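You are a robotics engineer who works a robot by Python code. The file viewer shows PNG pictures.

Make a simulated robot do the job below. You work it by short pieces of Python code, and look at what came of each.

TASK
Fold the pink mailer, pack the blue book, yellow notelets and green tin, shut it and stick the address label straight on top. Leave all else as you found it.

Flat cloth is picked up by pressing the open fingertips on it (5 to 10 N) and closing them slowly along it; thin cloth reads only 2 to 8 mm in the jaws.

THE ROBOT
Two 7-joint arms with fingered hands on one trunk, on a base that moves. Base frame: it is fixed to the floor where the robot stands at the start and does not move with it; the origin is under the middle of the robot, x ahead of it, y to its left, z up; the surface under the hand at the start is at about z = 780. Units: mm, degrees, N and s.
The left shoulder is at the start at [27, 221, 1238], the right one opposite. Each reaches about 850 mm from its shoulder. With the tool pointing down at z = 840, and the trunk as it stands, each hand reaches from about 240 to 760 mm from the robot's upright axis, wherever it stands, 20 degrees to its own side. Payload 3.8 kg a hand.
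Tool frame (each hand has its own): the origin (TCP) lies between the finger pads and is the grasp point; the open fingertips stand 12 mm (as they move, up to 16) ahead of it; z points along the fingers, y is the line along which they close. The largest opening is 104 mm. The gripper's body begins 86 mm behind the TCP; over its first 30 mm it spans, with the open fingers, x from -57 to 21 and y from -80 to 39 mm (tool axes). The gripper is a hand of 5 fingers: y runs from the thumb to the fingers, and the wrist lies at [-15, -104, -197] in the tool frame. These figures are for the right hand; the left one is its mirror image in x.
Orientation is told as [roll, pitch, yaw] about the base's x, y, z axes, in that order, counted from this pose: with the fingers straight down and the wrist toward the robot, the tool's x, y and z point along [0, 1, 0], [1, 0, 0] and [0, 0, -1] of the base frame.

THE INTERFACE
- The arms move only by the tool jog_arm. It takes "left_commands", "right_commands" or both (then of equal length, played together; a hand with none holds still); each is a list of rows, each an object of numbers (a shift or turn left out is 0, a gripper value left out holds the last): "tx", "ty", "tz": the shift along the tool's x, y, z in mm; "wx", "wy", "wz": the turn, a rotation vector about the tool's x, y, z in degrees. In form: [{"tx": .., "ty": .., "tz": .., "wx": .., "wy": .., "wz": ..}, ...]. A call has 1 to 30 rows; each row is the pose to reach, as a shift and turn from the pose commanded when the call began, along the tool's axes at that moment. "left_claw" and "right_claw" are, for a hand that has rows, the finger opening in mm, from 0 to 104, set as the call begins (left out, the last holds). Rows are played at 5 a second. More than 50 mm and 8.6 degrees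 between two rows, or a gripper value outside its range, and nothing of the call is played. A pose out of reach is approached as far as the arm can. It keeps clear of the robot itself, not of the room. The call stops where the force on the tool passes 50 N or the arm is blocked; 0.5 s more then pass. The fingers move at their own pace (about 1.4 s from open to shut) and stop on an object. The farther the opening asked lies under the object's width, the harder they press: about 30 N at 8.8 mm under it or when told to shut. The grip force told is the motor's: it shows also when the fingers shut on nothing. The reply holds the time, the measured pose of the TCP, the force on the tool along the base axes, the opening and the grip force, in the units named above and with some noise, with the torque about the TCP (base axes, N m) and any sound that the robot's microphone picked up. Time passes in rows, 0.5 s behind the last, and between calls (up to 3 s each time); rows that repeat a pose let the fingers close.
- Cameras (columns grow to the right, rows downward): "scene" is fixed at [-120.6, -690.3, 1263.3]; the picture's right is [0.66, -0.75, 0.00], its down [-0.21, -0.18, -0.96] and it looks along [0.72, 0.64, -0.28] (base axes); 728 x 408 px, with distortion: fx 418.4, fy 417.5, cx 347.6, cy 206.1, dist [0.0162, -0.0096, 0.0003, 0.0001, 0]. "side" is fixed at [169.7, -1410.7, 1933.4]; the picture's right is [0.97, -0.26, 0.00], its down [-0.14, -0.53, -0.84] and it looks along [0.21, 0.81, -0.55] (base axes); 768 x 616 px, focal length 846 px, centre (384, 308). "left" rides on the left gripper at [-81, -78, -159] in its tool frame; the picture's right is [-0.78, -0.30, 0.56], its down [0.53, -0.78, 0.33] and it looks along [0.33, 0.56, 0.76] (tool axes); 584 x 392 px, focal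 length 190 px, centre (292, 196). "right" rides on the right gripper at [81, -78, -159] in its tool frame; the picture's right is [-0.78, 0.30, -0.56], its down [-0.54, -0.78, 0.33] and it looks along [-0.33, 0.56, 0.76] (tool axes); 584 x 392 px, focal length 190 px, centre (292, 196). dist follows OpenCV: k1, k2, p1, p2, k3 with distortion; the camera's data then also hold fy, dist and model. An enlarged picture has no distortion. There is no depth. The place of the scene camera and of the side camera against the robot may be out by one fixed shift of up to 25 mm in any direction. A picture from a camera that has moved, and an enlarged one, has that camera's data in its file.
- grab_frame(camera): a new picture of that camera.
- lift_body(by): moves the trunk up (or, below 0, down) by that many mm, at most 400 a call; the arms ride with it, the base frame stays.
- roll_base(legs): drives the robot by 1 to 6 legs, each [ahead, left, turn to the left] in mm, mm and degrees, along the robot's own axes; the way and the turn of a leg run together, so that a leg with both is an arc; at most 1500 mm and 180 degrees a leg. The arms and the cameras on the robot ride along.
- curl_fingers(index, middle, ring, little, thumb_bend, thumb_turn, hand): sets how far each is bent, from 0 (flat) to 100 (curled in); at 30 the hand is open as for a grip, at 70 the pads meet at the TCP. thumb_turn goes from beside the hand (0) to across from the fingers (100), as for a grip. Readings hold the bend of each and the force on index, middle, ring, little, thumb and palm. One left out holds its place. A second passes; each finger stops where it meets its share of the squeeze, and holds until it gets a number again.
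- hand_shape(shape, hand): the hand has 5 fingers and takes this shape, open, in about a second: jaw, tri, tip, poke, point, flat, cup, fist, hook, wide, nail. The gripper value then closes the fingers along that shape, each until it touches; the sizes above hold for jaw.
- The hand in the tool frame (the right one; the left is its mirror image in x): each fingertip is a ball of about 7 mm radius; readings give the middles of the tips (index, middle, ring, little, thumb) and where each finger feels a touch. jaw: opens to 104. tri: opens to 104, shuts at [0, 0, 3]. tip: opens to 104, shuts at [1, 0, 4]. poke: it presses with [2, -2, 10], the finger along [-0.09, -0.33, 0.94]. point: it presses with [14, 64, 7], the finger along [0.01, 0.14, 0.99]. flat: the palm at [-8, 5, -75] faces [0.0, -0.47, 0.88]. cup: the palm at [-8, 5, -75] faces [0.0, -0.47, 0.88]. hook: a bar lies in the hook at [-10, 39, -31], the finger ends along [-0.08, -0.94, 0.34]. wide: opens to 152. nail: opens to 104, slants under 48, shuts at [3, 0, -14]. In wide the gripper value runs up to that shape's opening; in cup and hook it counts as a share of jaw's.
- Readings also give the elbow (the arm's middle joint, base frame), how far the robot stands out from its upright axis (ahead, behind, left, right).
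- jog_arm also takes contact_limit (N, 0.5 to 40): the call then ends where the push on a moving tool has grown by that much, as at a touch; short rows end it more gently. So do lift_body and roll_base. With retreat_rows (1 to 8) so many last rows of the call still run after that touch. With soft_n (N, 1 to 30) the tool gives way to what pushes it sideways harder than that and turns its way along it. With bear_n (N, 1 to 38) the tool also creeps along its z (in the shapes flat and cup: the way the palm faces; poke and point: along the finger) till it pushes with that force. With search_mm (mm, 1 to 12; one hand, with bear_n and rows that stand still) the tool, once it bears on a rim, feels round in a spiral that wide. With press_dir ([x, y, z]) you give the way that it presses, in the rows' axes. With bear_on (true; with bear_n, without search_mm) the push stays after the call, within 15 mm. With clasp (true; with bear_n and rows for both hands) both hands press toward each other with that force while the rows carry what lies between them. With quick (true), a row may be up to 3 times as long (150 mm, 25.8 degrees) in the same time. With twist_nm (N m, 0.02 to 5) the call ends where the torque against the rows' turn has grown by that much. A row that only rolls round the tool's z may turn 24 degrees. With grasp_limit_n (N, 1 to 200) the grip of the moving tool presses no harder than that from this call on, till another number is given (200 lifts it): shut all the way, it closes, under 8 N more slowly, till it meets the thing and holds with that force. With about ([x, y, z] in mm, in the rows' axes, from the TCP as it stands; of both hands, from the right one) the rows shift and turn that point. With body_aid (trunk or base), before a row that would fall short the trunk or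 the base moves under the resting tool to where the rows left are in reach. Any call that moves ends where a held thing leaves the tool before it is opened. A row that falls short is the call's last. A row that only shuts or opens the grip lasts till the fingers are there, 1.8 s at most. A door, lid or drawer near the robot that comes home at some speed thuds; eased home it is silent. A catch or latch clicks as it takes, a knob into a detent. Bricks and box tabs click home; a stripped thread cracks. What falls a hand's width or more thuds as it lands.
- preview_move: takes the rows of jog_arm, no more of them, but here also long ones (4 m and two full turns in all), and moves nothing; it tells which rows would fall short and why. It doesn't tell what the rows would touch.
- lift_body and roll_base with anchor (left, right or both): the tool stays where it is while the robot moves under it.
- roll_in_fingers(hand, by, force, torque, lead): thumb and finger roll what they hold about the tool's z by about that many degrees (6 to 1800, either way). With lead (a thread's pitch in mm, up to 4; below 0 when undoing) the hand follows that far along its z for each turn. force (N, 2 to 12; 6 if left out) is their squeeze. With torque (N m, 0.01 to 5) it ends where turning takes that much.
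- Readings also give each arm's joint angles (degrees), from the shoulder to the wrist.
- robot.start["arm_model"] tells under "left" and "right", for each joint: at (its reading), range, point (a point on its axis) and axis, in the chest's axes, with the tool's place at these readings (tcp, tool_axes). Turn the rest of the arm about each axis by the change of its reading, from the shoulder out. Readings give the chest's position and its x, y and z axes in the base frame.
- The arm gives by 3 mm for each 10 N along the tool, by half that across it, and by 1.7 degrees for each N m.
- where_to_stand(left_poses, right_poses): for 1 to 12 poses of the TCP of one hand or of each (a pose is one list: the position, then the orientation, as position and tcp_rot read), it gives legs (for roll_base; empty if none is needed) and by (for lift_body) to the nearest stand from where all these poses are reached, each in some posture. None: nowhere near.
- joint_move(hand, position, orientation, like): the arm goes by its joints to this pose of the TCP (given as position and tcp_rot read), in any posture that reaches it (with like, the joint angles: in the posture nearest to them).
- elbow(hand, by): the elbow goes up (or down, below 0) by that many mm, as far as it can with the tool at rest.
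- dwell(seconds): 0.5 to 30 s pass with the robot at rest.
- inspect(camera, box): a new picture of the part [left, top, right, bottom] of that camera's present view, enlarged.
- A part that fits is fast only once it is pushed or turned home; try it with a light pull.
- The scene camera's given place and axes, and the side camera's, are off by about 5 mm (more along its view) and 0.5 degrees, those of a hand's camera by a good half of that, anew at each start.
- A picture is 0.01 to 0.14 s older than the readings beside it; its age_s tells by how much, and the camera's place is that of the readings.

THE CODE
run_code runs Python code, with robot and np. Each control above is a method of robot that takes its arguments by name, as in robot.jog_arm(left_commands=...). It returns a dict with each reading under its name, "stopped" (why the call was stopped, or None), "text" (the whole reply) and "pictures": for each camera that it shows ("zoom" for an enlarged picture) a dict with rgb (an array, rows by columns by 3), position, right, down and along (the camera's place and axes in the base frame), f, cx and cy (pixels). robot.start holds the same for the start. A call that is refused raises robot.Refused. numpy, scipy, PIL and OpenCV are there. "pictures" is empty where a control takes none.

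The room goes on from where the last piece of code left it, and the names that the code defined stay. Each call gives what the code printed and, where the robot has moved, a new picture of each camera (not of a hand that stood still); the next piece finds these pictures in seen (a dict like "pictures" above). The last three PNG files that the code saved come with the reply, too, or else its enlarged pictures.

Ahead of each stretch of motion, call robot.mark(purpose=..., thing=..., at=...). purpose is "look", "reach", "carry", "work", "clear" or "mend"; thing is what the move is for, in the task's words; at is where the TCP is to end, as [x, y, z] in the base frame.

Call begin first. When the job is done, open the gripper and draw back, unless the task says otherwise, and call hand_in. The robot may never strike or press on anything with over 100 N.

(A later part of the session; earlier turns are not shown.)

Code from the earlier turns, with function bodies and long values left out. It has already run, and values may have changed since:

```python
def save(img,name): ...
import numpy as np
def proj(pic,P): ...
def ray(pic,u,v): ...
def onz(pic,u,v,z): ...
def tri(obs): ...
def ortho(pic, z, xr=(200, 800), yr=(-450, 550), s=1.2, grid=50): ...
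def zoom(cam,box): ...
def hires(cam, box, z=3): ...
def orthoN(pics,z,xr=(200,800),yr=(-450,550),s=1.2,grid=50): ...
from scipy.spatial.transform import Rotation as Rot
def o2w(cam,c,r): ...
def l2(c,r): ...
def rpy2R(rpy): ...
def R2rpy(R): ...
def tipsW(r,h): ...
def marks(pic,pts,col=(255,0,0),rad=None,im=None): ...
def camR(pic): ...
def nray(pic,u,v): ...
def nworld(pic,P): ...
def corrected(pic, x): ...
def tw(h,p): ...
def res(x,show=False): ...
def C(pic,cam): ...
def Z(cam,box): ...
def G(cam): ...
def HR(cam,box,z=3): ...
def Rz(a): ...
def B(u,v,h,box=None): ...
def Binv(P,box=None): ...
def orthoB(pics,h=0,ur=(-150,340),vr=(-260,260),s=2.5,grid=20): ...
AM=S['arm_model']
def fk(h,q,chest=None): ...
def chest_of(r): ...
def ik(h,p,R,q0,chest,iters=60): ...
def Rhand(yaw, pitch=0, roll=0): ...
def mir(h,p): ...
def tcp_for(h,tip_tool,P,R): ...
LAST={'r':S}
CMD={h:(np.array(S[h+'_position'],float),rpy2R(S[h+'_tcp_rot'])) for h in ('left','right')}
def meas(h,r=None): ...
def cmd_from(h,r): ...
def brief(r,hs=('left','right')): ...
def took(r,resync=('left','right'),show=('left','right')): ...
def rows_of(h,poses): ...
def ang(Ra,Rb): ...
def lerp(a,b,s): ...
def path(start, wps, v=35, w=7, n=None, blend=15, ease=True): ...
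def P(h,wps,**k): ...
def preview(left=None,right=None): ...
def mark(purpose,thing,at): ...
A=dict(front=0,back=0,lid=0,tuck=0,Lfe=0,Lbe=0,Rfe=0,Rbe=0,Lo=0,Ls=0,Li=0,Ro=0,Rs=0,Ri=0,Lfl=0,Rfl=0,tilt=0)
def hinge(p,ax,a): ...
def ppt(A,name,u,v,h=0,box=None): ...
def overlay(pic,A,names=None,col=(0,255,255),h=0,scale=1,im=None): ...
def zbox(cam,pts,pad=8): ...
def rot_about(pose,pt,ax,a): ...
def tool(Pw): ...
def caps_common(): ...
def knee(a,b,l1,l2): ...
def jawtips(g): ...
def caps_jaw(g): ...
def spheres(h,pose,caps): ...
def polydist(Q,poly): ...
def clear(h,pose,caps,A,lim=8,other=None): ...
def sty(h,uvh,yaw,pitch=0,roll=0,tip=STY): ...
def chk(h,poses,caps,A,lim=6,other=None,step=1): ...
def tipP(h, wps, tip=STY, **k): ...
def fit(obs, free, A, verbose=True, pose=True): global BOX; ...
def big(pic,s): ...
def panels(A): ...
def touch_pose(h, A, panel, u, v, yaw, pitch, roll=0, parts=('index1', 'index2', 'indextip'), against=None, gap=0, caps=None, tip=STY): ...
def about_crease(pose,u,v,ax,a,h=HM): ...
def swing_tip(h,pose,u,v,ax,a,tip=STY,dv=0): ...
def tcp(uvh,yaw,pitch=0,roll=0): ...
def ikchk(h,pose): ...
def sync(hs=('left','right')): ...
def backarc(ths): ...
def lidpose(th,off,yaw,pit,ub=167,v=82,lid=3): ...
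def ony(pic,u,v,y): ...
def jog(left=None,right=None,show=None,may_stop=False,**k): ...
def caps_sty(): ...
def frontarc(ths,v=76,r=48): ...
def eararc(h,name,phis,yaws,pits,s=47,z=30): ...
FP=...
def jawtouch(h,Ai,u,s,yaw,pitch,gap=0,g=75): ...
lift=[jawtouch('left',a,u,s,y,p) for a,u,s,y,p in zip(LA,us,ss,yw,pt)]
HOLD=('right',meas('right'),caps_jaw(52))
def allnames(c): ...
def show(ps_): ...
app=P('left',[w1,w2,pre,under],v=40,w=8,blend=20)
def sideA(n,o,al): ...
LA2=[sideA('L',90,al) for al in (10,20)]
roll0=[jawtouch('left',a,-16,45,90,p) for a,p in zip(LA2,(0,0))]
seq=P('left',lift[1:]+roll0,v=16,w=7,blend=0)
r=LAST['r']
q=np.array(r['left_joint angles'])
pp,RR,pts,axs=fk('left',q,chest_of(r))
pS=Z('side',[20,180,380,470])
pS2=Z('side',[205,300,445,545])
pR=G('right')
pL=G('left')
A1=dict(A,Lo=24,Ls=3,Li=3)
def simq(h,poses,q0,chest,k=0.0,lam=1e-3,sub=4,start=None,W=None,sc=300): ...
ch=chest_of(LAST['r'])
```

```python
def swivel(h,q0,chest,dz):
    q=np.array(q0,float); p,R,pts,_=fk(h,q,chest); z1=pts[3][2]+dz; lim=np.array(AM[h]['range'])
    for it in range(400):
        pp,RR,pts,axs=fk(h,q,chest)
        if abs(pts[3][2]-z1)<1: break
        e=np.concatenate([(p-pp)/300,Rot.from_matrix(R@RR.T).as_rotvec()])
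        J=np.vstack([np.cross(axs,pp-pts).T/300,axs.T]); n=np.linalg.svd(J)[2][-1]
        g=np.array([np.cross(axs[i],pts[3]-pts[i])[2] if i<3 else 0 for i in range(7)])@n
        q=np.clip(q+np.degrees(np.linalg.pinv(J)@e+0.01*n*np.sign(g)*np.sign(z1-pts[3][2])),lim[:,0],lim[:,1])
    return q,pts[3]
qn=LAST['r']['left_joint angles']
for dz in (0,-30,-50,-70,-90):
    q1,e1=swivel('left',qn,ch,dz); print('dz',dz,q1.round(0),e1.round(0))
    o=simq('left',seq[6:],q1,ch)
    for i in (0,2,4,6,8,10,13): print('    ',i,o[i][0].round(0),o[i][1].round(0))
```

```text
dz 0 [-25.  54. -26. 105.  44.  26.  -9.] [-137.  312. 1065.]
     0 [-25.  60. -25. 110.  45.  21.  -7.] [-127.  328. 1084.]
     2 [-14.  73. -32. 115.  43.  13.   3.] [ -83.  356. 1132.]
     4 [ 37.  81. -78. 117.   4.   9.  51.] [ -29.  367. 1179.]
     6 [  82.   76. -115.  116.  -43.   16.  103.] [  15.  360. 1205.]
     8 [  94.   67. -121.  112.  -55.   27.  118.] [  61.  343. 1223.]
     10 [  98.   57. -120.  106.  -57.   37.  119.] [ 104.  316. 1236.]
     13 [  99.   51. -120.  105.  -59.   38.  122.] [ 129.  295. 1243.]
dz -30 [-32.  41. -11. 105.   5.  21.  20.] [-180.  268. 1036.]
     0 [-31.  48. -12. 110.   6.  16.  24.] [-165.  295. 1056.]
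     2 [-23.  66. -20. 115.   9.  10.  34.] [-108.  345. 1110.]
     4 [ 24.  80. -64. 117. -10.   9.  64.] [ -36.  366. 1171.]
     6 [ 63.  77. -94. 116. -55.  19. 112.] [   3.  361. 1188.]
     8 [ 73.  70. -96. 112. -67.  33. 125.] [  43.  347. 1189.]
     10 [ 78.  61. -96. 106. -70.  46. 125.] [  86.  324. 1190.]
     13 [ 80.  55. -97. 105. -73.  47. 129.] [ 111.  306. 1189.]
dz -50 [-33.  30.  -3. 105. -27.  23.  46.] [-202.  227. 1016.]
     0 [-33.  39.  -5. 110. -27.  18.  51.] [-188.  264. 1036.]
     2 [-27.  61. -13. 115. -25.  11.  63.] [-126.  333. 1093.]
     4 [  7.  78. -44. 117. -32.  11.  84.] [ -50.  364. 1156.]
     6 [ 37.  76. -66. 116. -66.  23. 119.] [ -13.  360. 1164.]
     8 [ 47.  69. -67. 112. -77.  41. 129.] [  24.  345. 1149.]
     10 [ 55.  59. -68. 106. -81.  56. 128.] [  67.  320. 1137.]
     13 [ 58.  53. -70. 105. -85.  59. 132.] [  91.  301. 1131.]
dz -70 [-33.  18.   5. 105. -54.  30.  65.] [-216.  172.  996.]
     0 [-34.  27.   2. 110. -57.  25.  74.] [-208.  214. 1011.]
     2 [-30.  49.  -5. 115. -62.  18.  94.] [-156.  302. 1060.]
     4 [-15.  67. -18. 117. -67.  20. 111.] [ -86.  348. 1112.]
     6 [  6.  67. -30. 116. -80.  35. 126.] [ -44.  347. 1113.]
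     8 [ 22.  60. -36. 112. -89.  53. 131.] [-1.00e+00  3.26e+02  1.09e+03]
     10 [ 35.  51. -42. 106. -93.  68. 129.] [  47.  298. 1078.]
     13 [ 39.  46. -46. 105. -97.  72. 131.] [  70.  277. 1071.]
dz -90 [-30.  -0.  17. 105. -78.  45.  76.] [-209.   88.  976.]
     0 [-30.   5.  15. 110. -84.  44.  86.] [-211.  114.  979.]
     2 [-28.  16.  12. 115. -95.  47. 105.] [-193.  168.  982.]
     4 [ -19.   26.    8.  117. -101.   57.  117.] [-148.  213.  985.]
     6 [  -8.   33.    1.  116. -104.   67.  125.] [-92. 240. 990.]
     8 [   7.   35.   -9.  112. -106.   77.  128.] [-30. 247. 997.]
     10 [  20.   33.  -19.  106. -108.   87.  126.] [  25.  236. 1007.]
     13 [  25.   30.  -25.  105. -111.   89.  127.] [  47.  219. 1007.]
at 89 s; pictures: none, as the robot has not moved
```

```python
sync(); print(Binv(CMD['left'][0]).round(1),R2rpy(CMD['left'][1]).round(1))
def mk(ths,us,ss,yw,pt,n='L',h='left'):
    AA=[dict(A,**{n+'o':t}) for t in ths]
    return [jawtouch(h,a,u,s,y,p) for a,u,s,y,p in zip(AA,us,ss,yw,pt)],AA
def trial(ths,us,ss,yw,pt,q0=qn,verbose=True):
    l,AA=mk(ths,us,ss,yw,pt); sq=P('left',l+roll0,v=16,w=7,blend=0)
    o=simq('left',sq,q0,ch)
    print(' n',len(sq),'elbow y',[int(e[1]) for _,e in o]); print(' q6',[int(q[5]) for q,_ in o],'end',o[-1][0].round(0))
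    return l,AA,sq
T_=[33,40,48,56,64,72,79,85,90]
for yw,pt in [([24,20,18,20,30,45,62,78,90],[-38,-31,-24,-16,-10,-5,-2,0,0]),
              ([22,14,10,12,24,42,60,78,90],[-39,-33,-26,-17,-9,-4,-1,0,0]),
              ([28,26,25,27,36,50,65,79,90],[-37,-29,-21,-13,-7,-3,-1,0,0])]:
    for dz in (0,-30):
        print(yw,pt,dz); l,AA,sq=trial(T_,[-41,-40,-38,-35,-31,-27,-22,-18,-16],[41,42,43,44,45,45,45,45,45],yw,pt,q0=swivel('left',qn,ch,dz)[0])
```

```text
[-67.  240.5   2.1] [ -0.3 -43.7 -28.5]
[24, 20, 18, 20, 30, 45, 62, 78, 90] [-38, -31, -24, -16, -10, -5, -2, 0, 0] 0
 n 20 elbow y [302, 267, 210, 154, 116, 104, 110, 129, 147, 162, 174, 183, 189, 193, 194, 194, 192, 188, 182, 180]
 q6 [21, 9, -6, -20, -32, -44, -54, -63, -69, -74, -78, -82, -85, -88, -90, -93, -95, -97, -96, -96] end [ 22.  21. -16. 105.  61. -96. -56.]
[24, 20, 18, 20, 30, 45, 62, 78, 90] [-38, -31, -24, -16, -10, -5, -2, 0, 0] -30
 n 20 elbow y [259, 241, 233, 228, 227, 241, 260, 283, 299, 309, 313, 312, 307, 300, 292, 283, 273, 264, 259, 256]
 q6 [15, 6, -4, -14, -25, -36, -44, -48, -51, -52, -55, -57, -61, -65, -69, -73, -77, -79, -79, -79] end [ 32.  40. -36. 105.  77. -79. -50.]
[22, 14, 10, 12, 24, 42, 60, 78, 90] [-39, -33, -26, -17, -9, -4, -1, 0, 0] 0
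 n 21 elbow y [300, 259, 177, 97, 41, 15, 8, 24, 41, 59, 75, 89, 100, 110, 117, 123, 127, 130, 128, 123, 121]
 q6 [21, 11, -4, -17, -28, -40, -51, -62, -71, -78, -84, -88, -92, -96, -99, -101, -103, -106, -107, -106, -106] end [  19.    8.   -7.  105.   49. -106.  -63.]
[22, 14, 10, 12, 24, 42, 60, 78, 90] [-39, -33, -26, -17, -9, -4, -1, 0, 0] -30
 n 21 elbow y [256, 226, 193, 166, 147, 155, 170, 198, 220, 238, 251, 260, 264, 265, 263, 259, 254, 247, 239, 233, 230]
 q6 [16, 8, -2, -13, -23, -35, -46, -54, -60, -62, -65, -67, -69, -72, -75, -78, -81, -84, -86, -86, -85] end [ 27.  33. -27. 105.  71. -86. -52.]
[28, 26, 25, 27, 36, 50, 65, 79, 90] [-37, -29, -21, -13, -7, -3, -1, 0, 0] 0
 n 18 elbow y [307, 284, 239, 204, 189, 188, 207, 222, 233, 240, 243, 243, 241, 236, 230, 223, 218, 215]
 q6 [20, 5, -12, -27, -39, -51, -59, -66, -69, -73, -76, -79, -82, -85, -88, -89, -89, -89] end [ 25.  29. -24. 105.  68. -89. -53.]
[28, 26, 25, 27, 36, 50, 65, 79, 90] [-37, -29, -21, -13, -7, -3, -1, 0, 0] -30
 n 18 elbow y [268, 271, 276, 286, 298, 310, 327, 334, 335, 331, 324, 316, 306, 295, 284, 274, 269, 266]
 q6 [14, 3, -8, -19, -29, -39, -43, -46, -48, -52, -56, -60, -64, -69, -73, -76, -76, -76] end [ 35.  42. -40. 105.  80. -76. -49.]
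at 89 s; pictures: scene, side
```

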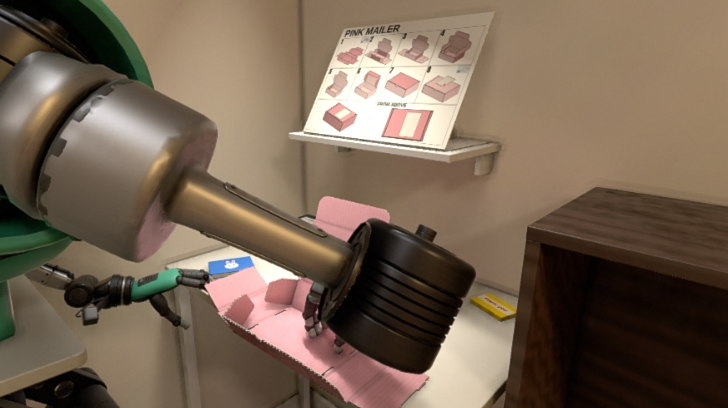

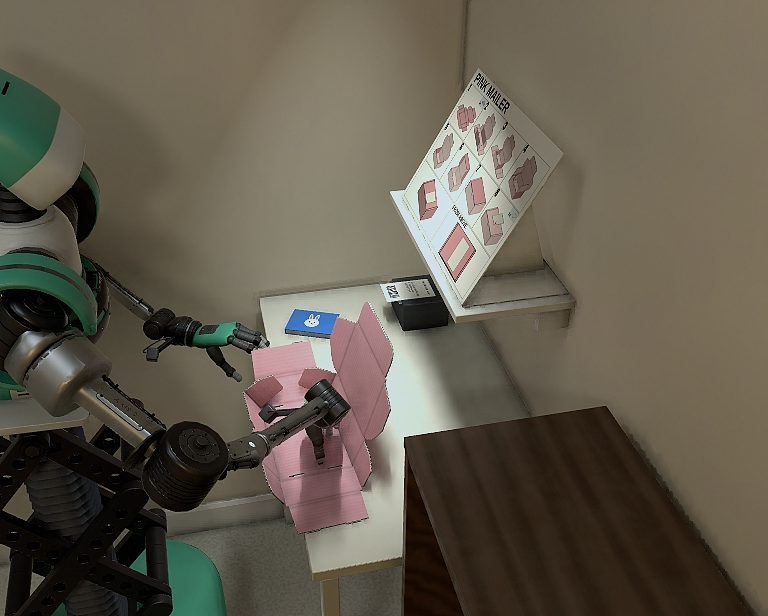

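```python
l,AA,sq=trial(T_,[-41,-40,-38,-35,-31,-27,-22,-18,-16],[41,42,43,44,45,45,45,45,45],[26,24,23,26,36,50,65,79,90],[-38,-31,-23,-15,-8,-4,-1,0,0])
show(l); chk('left',l,caps_jaw(75),AA,lim=6,other=HOLD)
# which panel angle do the resampled rows give, and where is the contact?
def theta_of(h,ps,n,g=75,base=None):
    base=base or A
    N,Pt,Rr=spheres(h,ps,[c for c in caps_jaw(g) if c[0] in FP]); Q=Binv(Pt)
    for t in np.arange(125,0,-1.):
        Tm,poly=panels(dict(base,**{n+'o':t}))[n+'i']; L=(Q-Tm[:3,3])@Tm[:3,:3]
        d=np.hypot(polydist(L[:,:2],poly),np.maximum(0,np.abs(L[:,2]+1.5)-1.5))-Rr
        if d.min()<0: i=d.argmin(); return t,N[i],L[i].round(0)
for ps in [CMD['left']]+sq: print(theta_of('left',ps,'L'))
r=preview(left=sq)
```

```text
n 18 elbow y [303, 273, 226, 183, 167, 167, 188, 205, 218, 227, 231, 233, 231, 228, 223, 216, 211, 208]
 q6 [20, 6, -9, -25, -38, -50, -58, -66, -70, -74, -77, -81, -84, -86, -89, -91, -91, -90] end [ 24.  28. -22. 105.  66. -91. -54.]
0 [-72. 239.   8.] [  0. -38. -26.]
1 [-74. 233.  29.] [  0. -31. -24.]
2 [-75. 225.  51.] [  0. -23. -23.]
3 [-72. 214.  73.] [  0. -15. -26.]
4 [-64. 206.  91.] [  0.  -8. -36.]
5 [-51. 197. 103.] [  0.  -4. -50.]
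6 [-35. 186. 112.] [ -0.  -1. -65.]
7 [-21. 175. 116.] [  0.   0. -79.]
8 [-10. 166. 117.] [  0.   0. -90.]
0 {'index1|Li': -0.2, 'index2|Li': 0.8}
1 {'index2|Li': -0.3, 'index1|Li': 1.8}
2 {'index2|Li': -0.0, 'index1|Li': 3.6}
3 {'index2|Li': -0.4}
4 {'index2|Li': -0.1}
5 {'index2|Li': -0.2}
6 {'index2|Li': -0.1, 'middle2|Li': 3.6, 'indextip|Li': 5.5}
7 {'middle2|Li': -0.2, 'index2|Li': 0.0, 'indextip|Li': 4.0, 'ring2|Li': 4.8}
8 {'middle2|Li': -0.4, 'ring2|Li': 1.6, 'index2|Li': 3.2, 'ringtip|Li': 4.5, 'middletip|Li': 5.5, 'indextip|Li': 5.5}
(np.float64(30.0), np.str_('index1'), array([-63., 247.,  -6.]))
(np.float64(31.0), np.str_('index1'), array([-62., 246.,  -6.]))
(np.float64(35.0), np.str_('index1'), array([-60., 246.,  -6.]))
(np.float64(40.0), np.str_('index2'), array([-54., 243.,  -9.]))
(np.float64(45.0), np.str_('index2'), array([-49., 246.,  -7.]))
(np.float64(51.0), np.str_('index2'), array([-44., 245., -10.]))
(np.float64(56.0), np.str_('index2'), array([-39., 244., -10.]))
(np.float64(60.0), np.str_('index2'), array([-35., 245.,  -8.]))
(np.float64(65.0), np.str_('index2'), array([-31., 246.,  -9.]))
(np.float64(68.0), np.str_('index2'), array([-29., 243.,  -8.]))
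(np.float64(72.0), np.str_('index2'), array([-26., 243.,  -9.]))
(np.float64(76.0), np.str_('index2'), array([-24., 243., -10.]))
(np.float64(78.0), np.str_('index2'), array([-22., 240.,  -8.]))
(np.float64(82.0), np.str_('index2'), array([-20., 240., -10.]))
(np.float64(84.0), np.str_('middle2'), array([ -0., 240.,  -8.]))
(np.float64(88.0), np.str_('middle2'), array([  1., 240., -10.]))
(np.float64(92.0), np.str_('middle2'), array([  1., 241.,  -9.]))
(np.float64(97.0), np.str_('middle2'), array([  1., 241.,  -9.]))
(np.float64(99.0), np.str_('middle2'), array([  1., 241.,  -9.]))
preview: every row is in reach
left fingertips at the last pose, as now bent (base frame): [[315.0, -73.0, 897.0], [332.0, -72.0, 897.0], [349.0, -72.0, 901.0], [363.0, -71.0, 914.0], [317.0, 17.0, 898.0]]
at 89 s; pictures: scene, side
```

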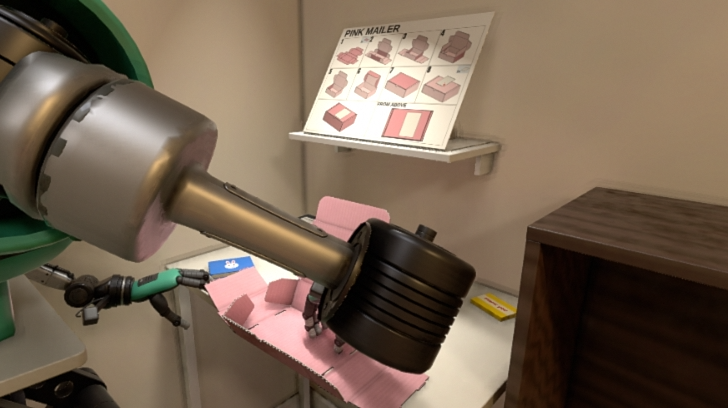

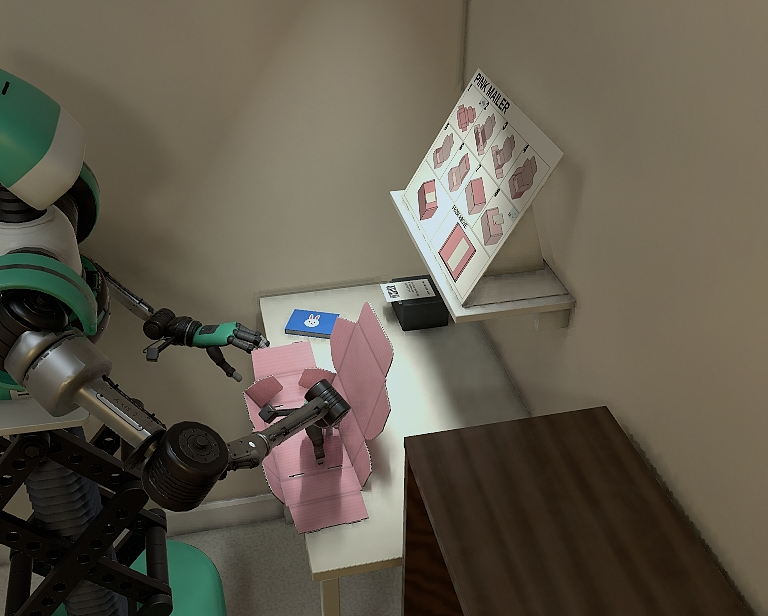

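```python
pr=CMD['right'][0].copy(); Rr_=Rhand(85.7,1.2)
mark('work','base of the pink mailer (hold down)',pr)
r=jog(right=[(pr+[0,0,-3],Rr_),(pr+[0,0,-7],Rr_)]+[(pr+[0,0,-9],Rr_)]*2,bear_n=24,bear_on=True)
HOLD=('right',meas('right'),caps_jaw(52))
assert r['right_force'][2]>15
sync(('left',))
sq=P('left',l+roll0,v=16,w=7,blend=0)
mark('work','left side wall of the pink mailer',sq[-1][0])
r=jog(left=sq,show=['left','right'])
print(Binv(tipsW(r,'left')).round(1)); print(r['left_touch'],r['left_elbow'])
pS=Z('side',[205,300,445,545]); pL=G('left'); pR=G('right')
A1=LA2[-1]
save(overlay(pS,A1),'s.png'); save(overlay(pL,A1,scale=2),'l.png'); save(overlay(pR,A1,scale=2),'r.png')
```

```text
t 90.6 stopped: None
  right p [352.9, -217.8, 794.7] uvh [ 16.8 -47.9  11.1] rot [-0.1, 0.1, 85.7] F [-2.1, -2.9, 26.2] gap 51.4 grip 0.1 ff [13.9, 4.6, 0.0, 0.0, 7.4, 0.0] q [56, 40, -79, 84, 94, -48, -56]
  | right joints allow a turn about the tool's z of: [180.0, -130.0]
  | the left forearm leant on something, up to 9 N
  | stops so far: 1
t 94.7 stopped: None
  left p [318.7, -28.7, 900.3] uvh [-10.2 142.3 116.7] rot [0.0, -0.3, -87.9] F [0.4, 1.0, 0.4] gap 72.8 grip 0.1 ff [0.1, 1.0, 0.0, 0.0, 0.0, 0.0] q [24, 27, -22, 104, 66, -91, -54]
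  right p [353.5, -216.5, 793.5] uvh [ 17.5 -46.6   9.9] rot [-0.1, -0.2, 85.5] F [-0.4, -1.3, 23.2] gap 53.0 grip 0.1 ff [9.8, 8.9, 0.0, 0.0, 3.6, 0.0] q [56, 41, -79, 85, 94, -48, -56]
  | left joints allow a turn about the tool's z of: [150.0, -150.0]
  | stops so far: 1
[[-16.9  97.2 112.7]
 [  0.4  97.7 113.9]
 [ 18.4  96.7 116.5]
 [ 32.   97.6 129.3]
 [-10.2 187.1 113.6]]
[None, [10.5, 61.2, -7.2], None, None, None] [40.4, 204.1, 1000.2]
at 95 s; pictures: scene, left, side, s.png, l.png, r.png
```

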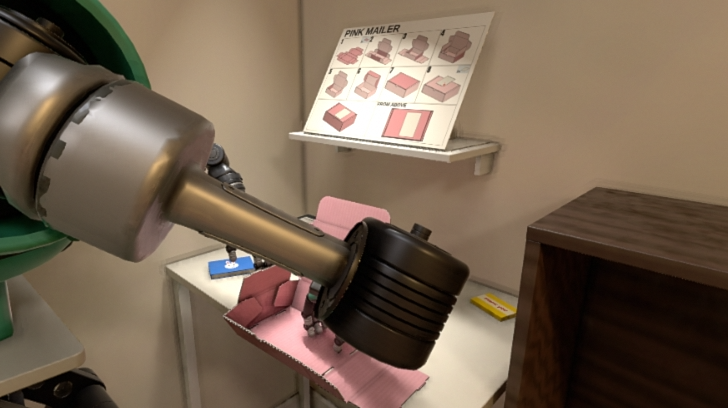

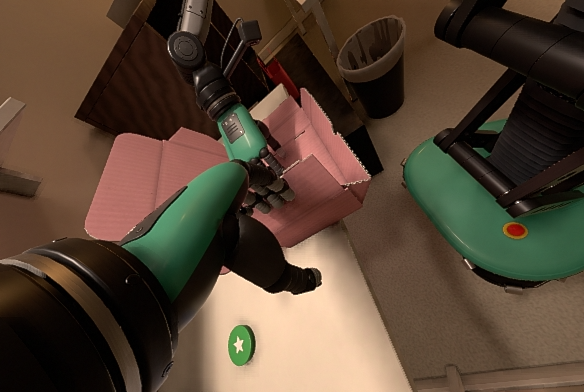

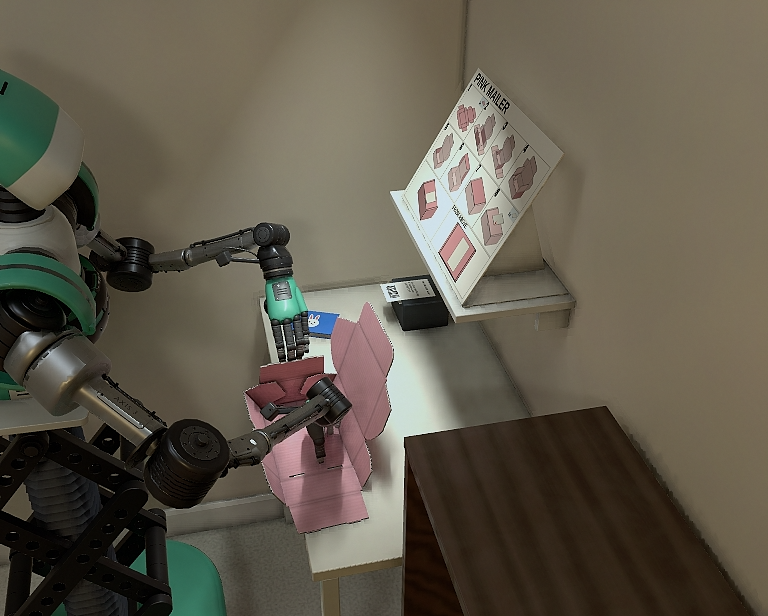

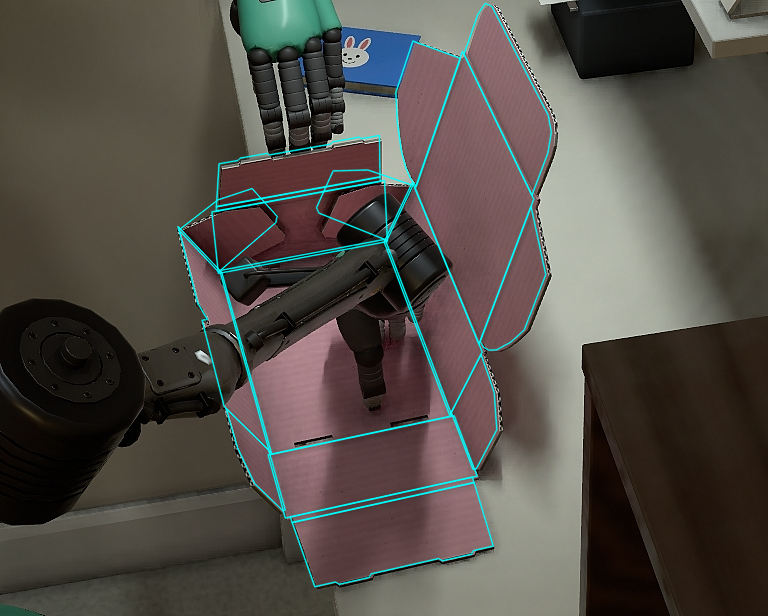

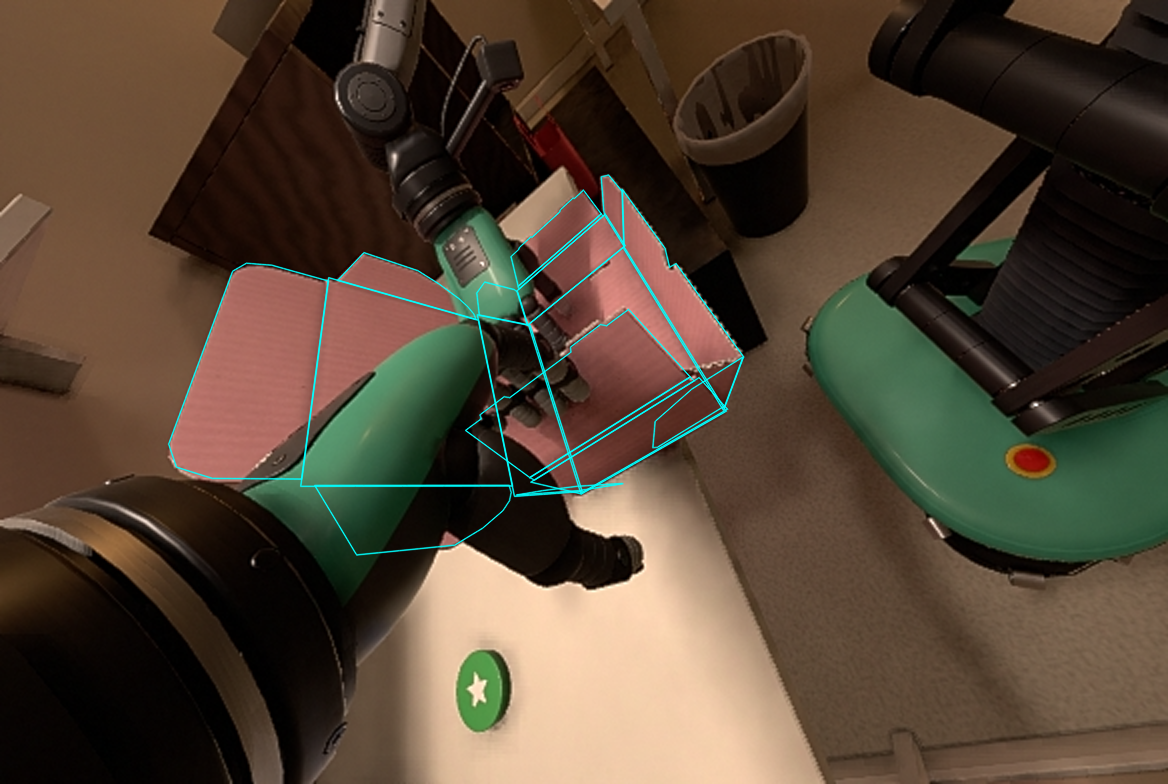

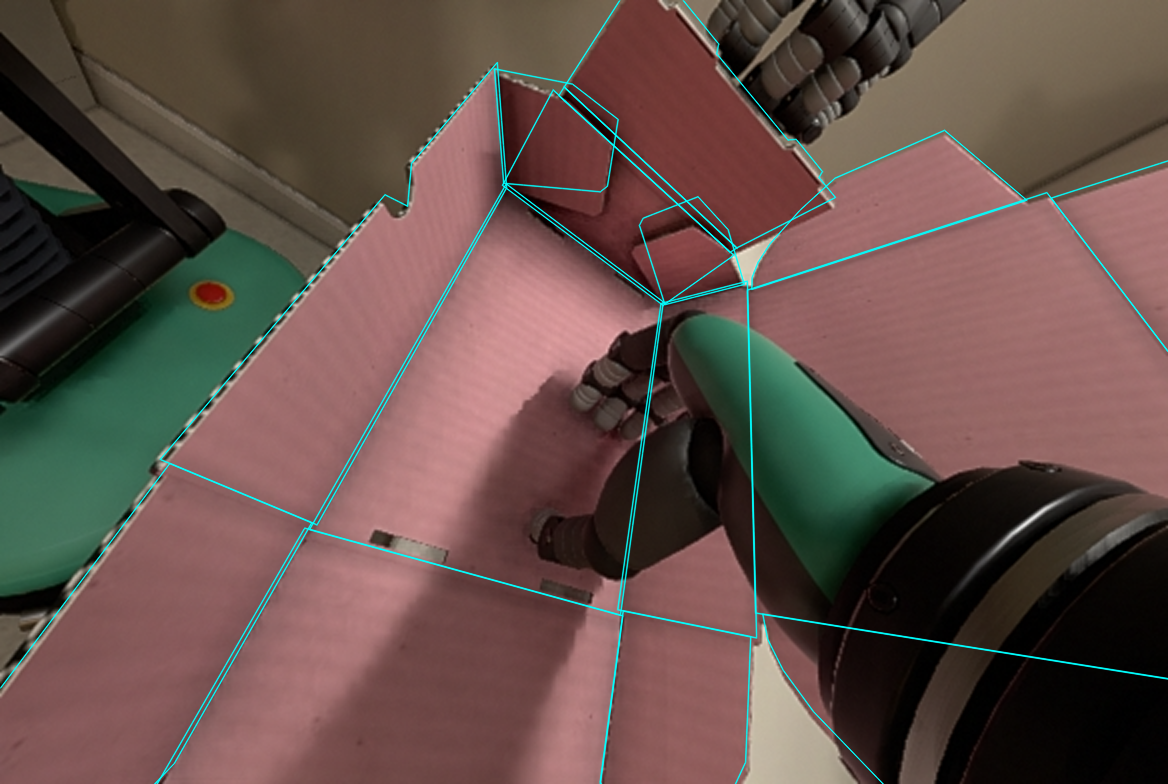

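```python
zR=Z('right',[220,0,440,170]); zS=Z('side',[250,335,350,425]); zC=Z('scene',[210,250,330,350])
A1=dict(A,Lo=89,Ls=13,Li=13,Lfe=90,Lbe=90)
save(overlay(zR,A1,names=['Lo','Ls','Li','Lfe','Lbe']),'r.png'); save(overlay(zS,A1,names=['Lo','Ls','Li','Lfe','Lbe']),'s.png'); save(zC['rgb'],'c.png')
```

```text
at 95 s; pictures: r.png, s.png, c.png
```

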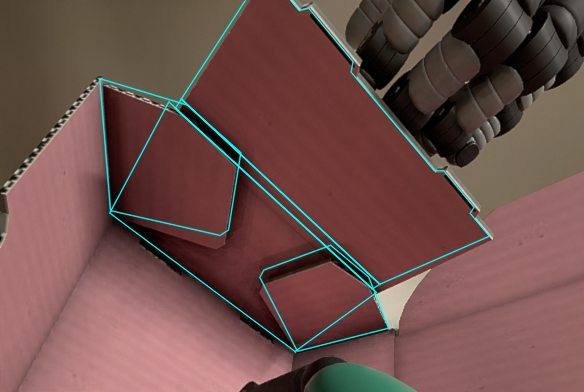

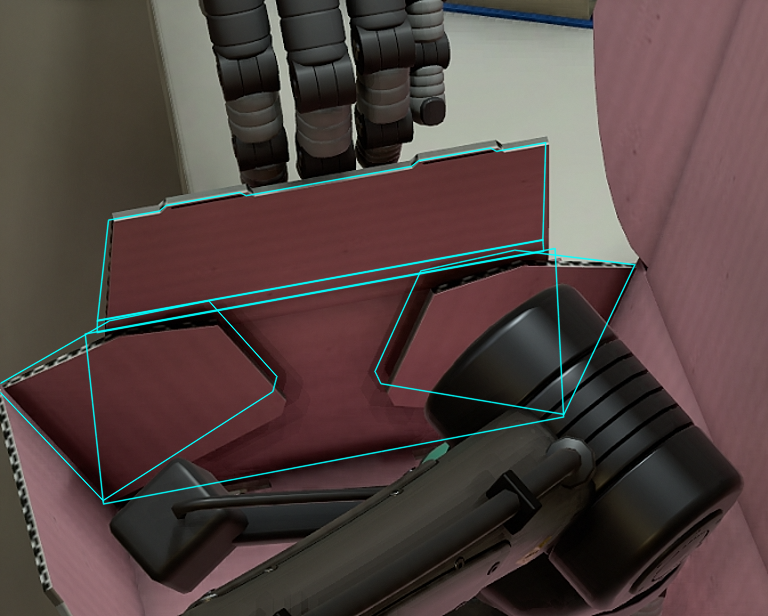

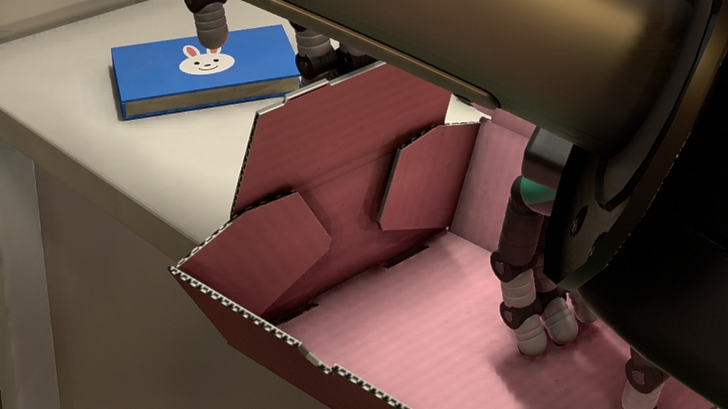

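```python
zR=Z('right',[240,20,390,130]); zS=Z('side',[255,355,345,410]); zC=Z('scene',[225,272,300,322])
save(big(zR,2)['rgb'],'r.png'); save(big(zS,1.5)['rgb'],'s.png'); save(big(zC,1.5)['rgb'],'c.png')
print(zR['rgb'].shape,zS['rgb'].shape,zC['rgb'].shape)
```

```text
(392, 584, 3) (616, 768, 3) (409, 728, 3)
at 95 s; pictures: r.png, s.png, c.png
```

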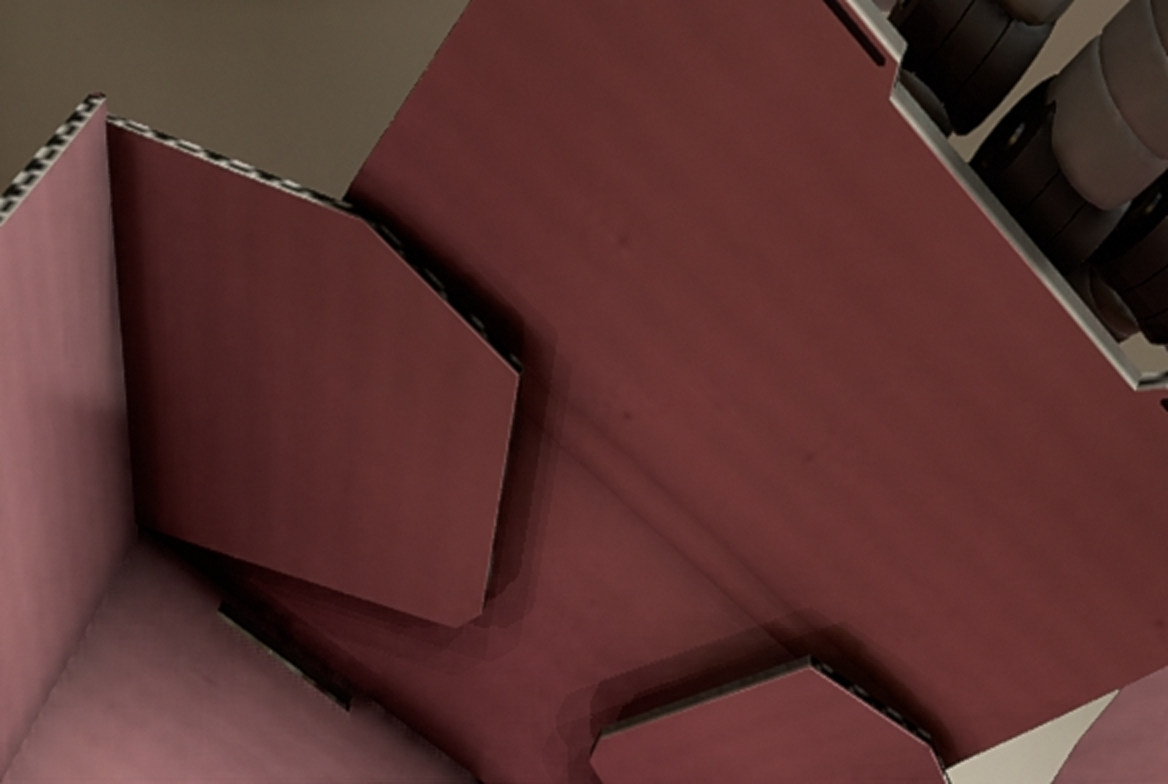

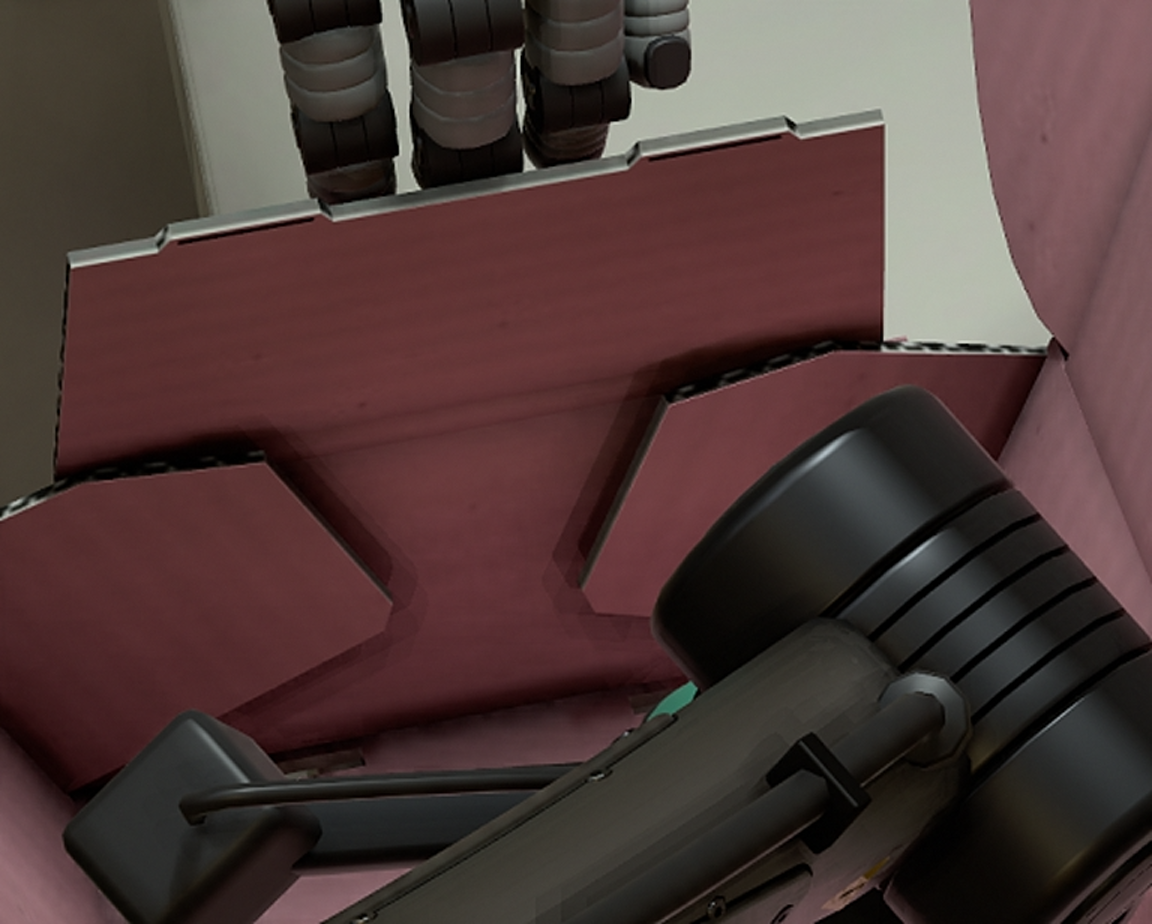

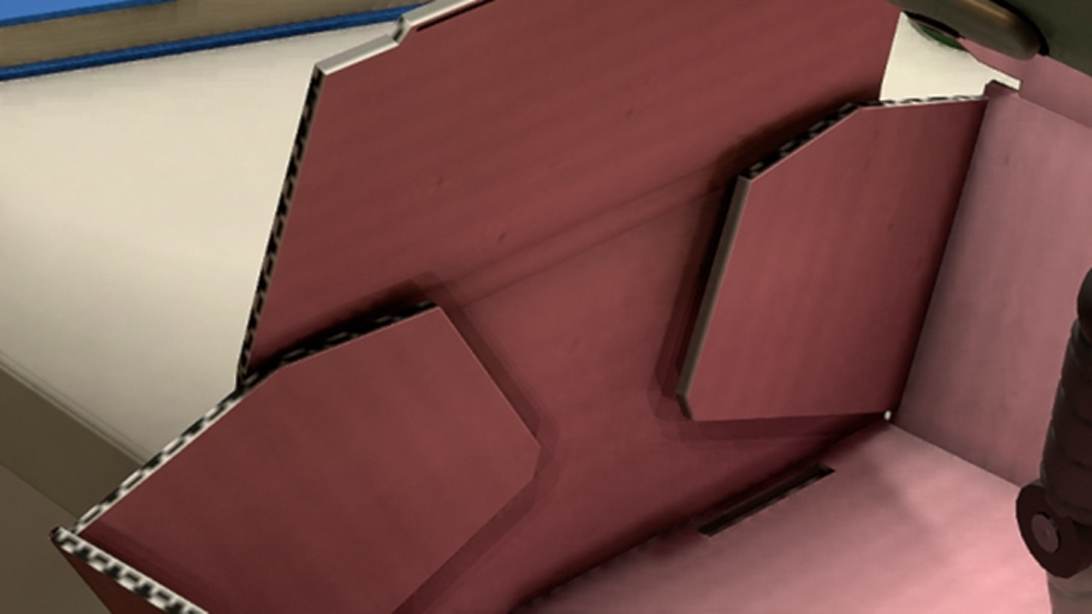

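```python
bR,bS,bC=big(zR,2),big(zS,1.5),big(zC,1.5)
pts_={'fe corner':[(bR,361,220),(bS,78,482),(bC,277,371)],'fe tip':[(bR,519,373),(bS,264,462),(bC,441,307)],
 'be corner':[(bR,928,745),(bS,830,352),(bC,858,108)],'be tip':[(bR,810,667),(bS,667,404),(bC,749,181)],
 'Li front top':[(bS,71,267),(bC,323,75)],'fe low':[(bR,455,628),(bS,386,629),(bC,534,474)],'be low':[(bS,596,615),(bC,692,420)],'fe root top':[(bR,107,121),(bC,78,533)]}
for k,o in pts_.items():
    p,e=tri(o); print(k,Binv(p).round(1),e)
obs=[(pc,x,y,n,u,v,0) for k,(n,u,v) in {'fe corner':('Lfe',-127.5,144),'fe tip':('Lfe',-114,170),'be corner':('Lbe',127,144),'be tip':('Lbe',114,169.5),'Li front top':('Li',-63.5,238.8),'fe low':('Lfe',-72.5,166),'be low':('Lbe',72,166)}.items() for pc,x,y in pts_[k]]
obs+=[(bS,884,124,'Li',63.5,238.8,0),(bR,891,97,'Li',-24,238.8,0),(bR,1137,389,'Li',24,238.8,0),(bR,137,527,'base',-69,105.3,0),(bC,893,420,'base',69,105.3,0)]
A.update(Lo=89,Ls=13,Li=13,Lfe=95,Lbe=95)
fit(obs,['front','back','Lfe','Lbe','Lo','Li'],A)
```

```text
fe corner [-61.9  96.3  67.9] [0.5, 0.5, 0.3]
fe tip [-33.7  91.8  69. ] [0.3, 0.2, 0.2]
be corner [57.3 94.4 68.3] [0.6, 0.3, 0.5]
be tip [30.4 91.8 65.9] [0.6, 0.4, 0.4]
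Li front top [-62.3  78.1 124.4] [0.3, 0.3]
fe low [-17.   92.1  31.1] [0.7, 0.1, 0.7]
be low [16.5 92.4 26.6] [0.5, 0.5]
fe root top [-95.6 100.9  52.8] [0.5, 0.5]
c [ 335.8 -173. ] yaw 2.27 {'front': np.float64(61.4), 'back': np.float64(66.0), 'Lfe': np.float64(97.8), 'Lbe': np.float64(97.8), 'Lo': np.float64(89.0), 'Li': np.float64(11.8)} err [0.7 0.3 0.4 0.4 0.6 0.1 0.3 1.5 0.5 0.8 0.4 0.5 0.1 0.5 0.5 0.1 1.  0.3
 1.  0.8 1.2 0.5 0.2 0.2]
at 95 s; pictures: none, as the robot has not moved
```

```python
def elb(h,poses,verbose=True):
    r=LAST['r']; o=simq(h,poses,r[h+'_joint angles'],chest_of(r))
    E=np.array([e for _,e in o]); Q=np.array([q for q,_ in o]); lim=np.array(AM[h]['range'])
    mg=np.minimum(Q-lim[:,0],lim[:,1]-Q).min(0)
    if verbose: print(h,'elbow x',E[:,0].min().round(),E[:,0].max().round(),'y',E[:,1].min().round(),E[:,1].max().round(),'z',E[:,2].min().round(),E[:,2].max().round(),'q end',Q[-1].round(0),'margin',mg.round(0))
    return o
sync(('left',))
als=[36,48,60,72,84,92]
AA=[sideA('L',90,al) for al in als]
ro=[jawtouch('left',a,-16,45,90,0) for a in AA]
show(ro); chk('left',ro,caps_jaw(75),AA,lim=8,other=HOLD)
sq=P('left',ro,v=9,w=7,blend=0); print(len(sq)); o=elb('left',sq)
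mark('work','left side wall of the pink mailer',sq[-1][0])
r=jog(left=sq,show=['left','right'])
print(Binv(tipsW(r,'left')).round(1)); print(r['left_touch'],r['left_elbow'])
zR=Z('right',[220,0,440,170]); zS=Z('side',[250,335,350,425]); zC=Z('scene',[215,262,310,335])
A1=AA[-1]; NM=['Lo','Ls','Li','Lfe','Lbe']
save(big(zR,2)['rgb'],'r.png'); save(overlay(zS,A1,names=NM),'s.png'); save(big(zC,1.5)['rgb'],'c.png')
```

```text
0 [-10. 131. 113.] [  0.   0. -90.]
1 [-10. 122. 108.] [  0.   0. -90.]
2 [-10. 114. 101.] [  0.   0. -90.]
3 [-10. 108.  93.] [  0.   0. -90.]
4 [-10. 104.  84.] [  0.   0. -90.]
5 [-10. 103.  77.] [  0.   0. -90.]
0 {'middletip|Li': -0.2, 'indextip|Li': -0.0, 'ringtip|Li': 1.5, 'middle2|Li': 3.1, 'index2|Li': 4.9, 'ring2|Li': 5.7}
1 {'middletip|Li': -0.2, 'indextip|Li': -0.0, 'ringtip|Li': 2.3, 'middle2|Li': 5.1, 'index2|Li': 6.7}
2 {'middletip|Li': -0.3, 'indextip|Li': -0.0, 'ringtip|Li': 3.0, 'middle2|Li': 7.0}
3 {'middletip|Li': -0.3, 'indextip|Li': -0.0, 'ringtip|Li': 3.5}
4 {'middletip|Li': -0.3, 'indextip|Li': -0.0, 'ringtip|Li': 3.9}
5 {'middletip|Li': -0.3, 'indextip|Li': -0.0, 'ringtip|Li': 4.0}
9
left elbow x 45.0 48.0 y 180.0 203.0 z 988.0 998.0 q end [ 24.  22. -27.  99.  61. -86. -55.] margin [ 90.  45. 120.  40.  98.  24. 117.]
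t 97.0 stopped: None
  left p [322.1, -70.7, 866.2] uvh [ -9.6 102.7  82.6] rot [0.1, -1.1, -88.0] F [-0.8, 1.8, 10.4] gap 72.9 grip 0.0 ff [6.1, 4.1, 0.1, 0.0, 0.1, 0.0] q [24, 22, -27, 99, 62, -86, -55]
  right p [354.3, -215.7, 794.4] uvh [ 16.8 -43.4  10.8] rot [-0.3, 0.0, 85.4] F [0.2, -0.3, 24.8] gap 51.9 grip 0.1 ff [12.4, 4.0, 0.1, 0.0, 7.7, 0.1] q [56, 40, -79, 84, 94, -48, -56]
  | left joints allow a turn about the tool's z of: [150.0, -110.0]
  | stops so far: 1
[[-16.2  58.9  79.1]
 [  1.7  58.1  80.4]
 [ 18.9  57.   83.1]
 [ 32.5  58.2  96.4]
 [ -9.4 147.5  78.8]]
[[-9.9, 46.1, 10.6], [7.9, 45.3, 12.1], None, None, None] [45.6, 177.4, 988.8]
at 97 s; pictures: scene, left, side, r.png, s.png, c.png
```

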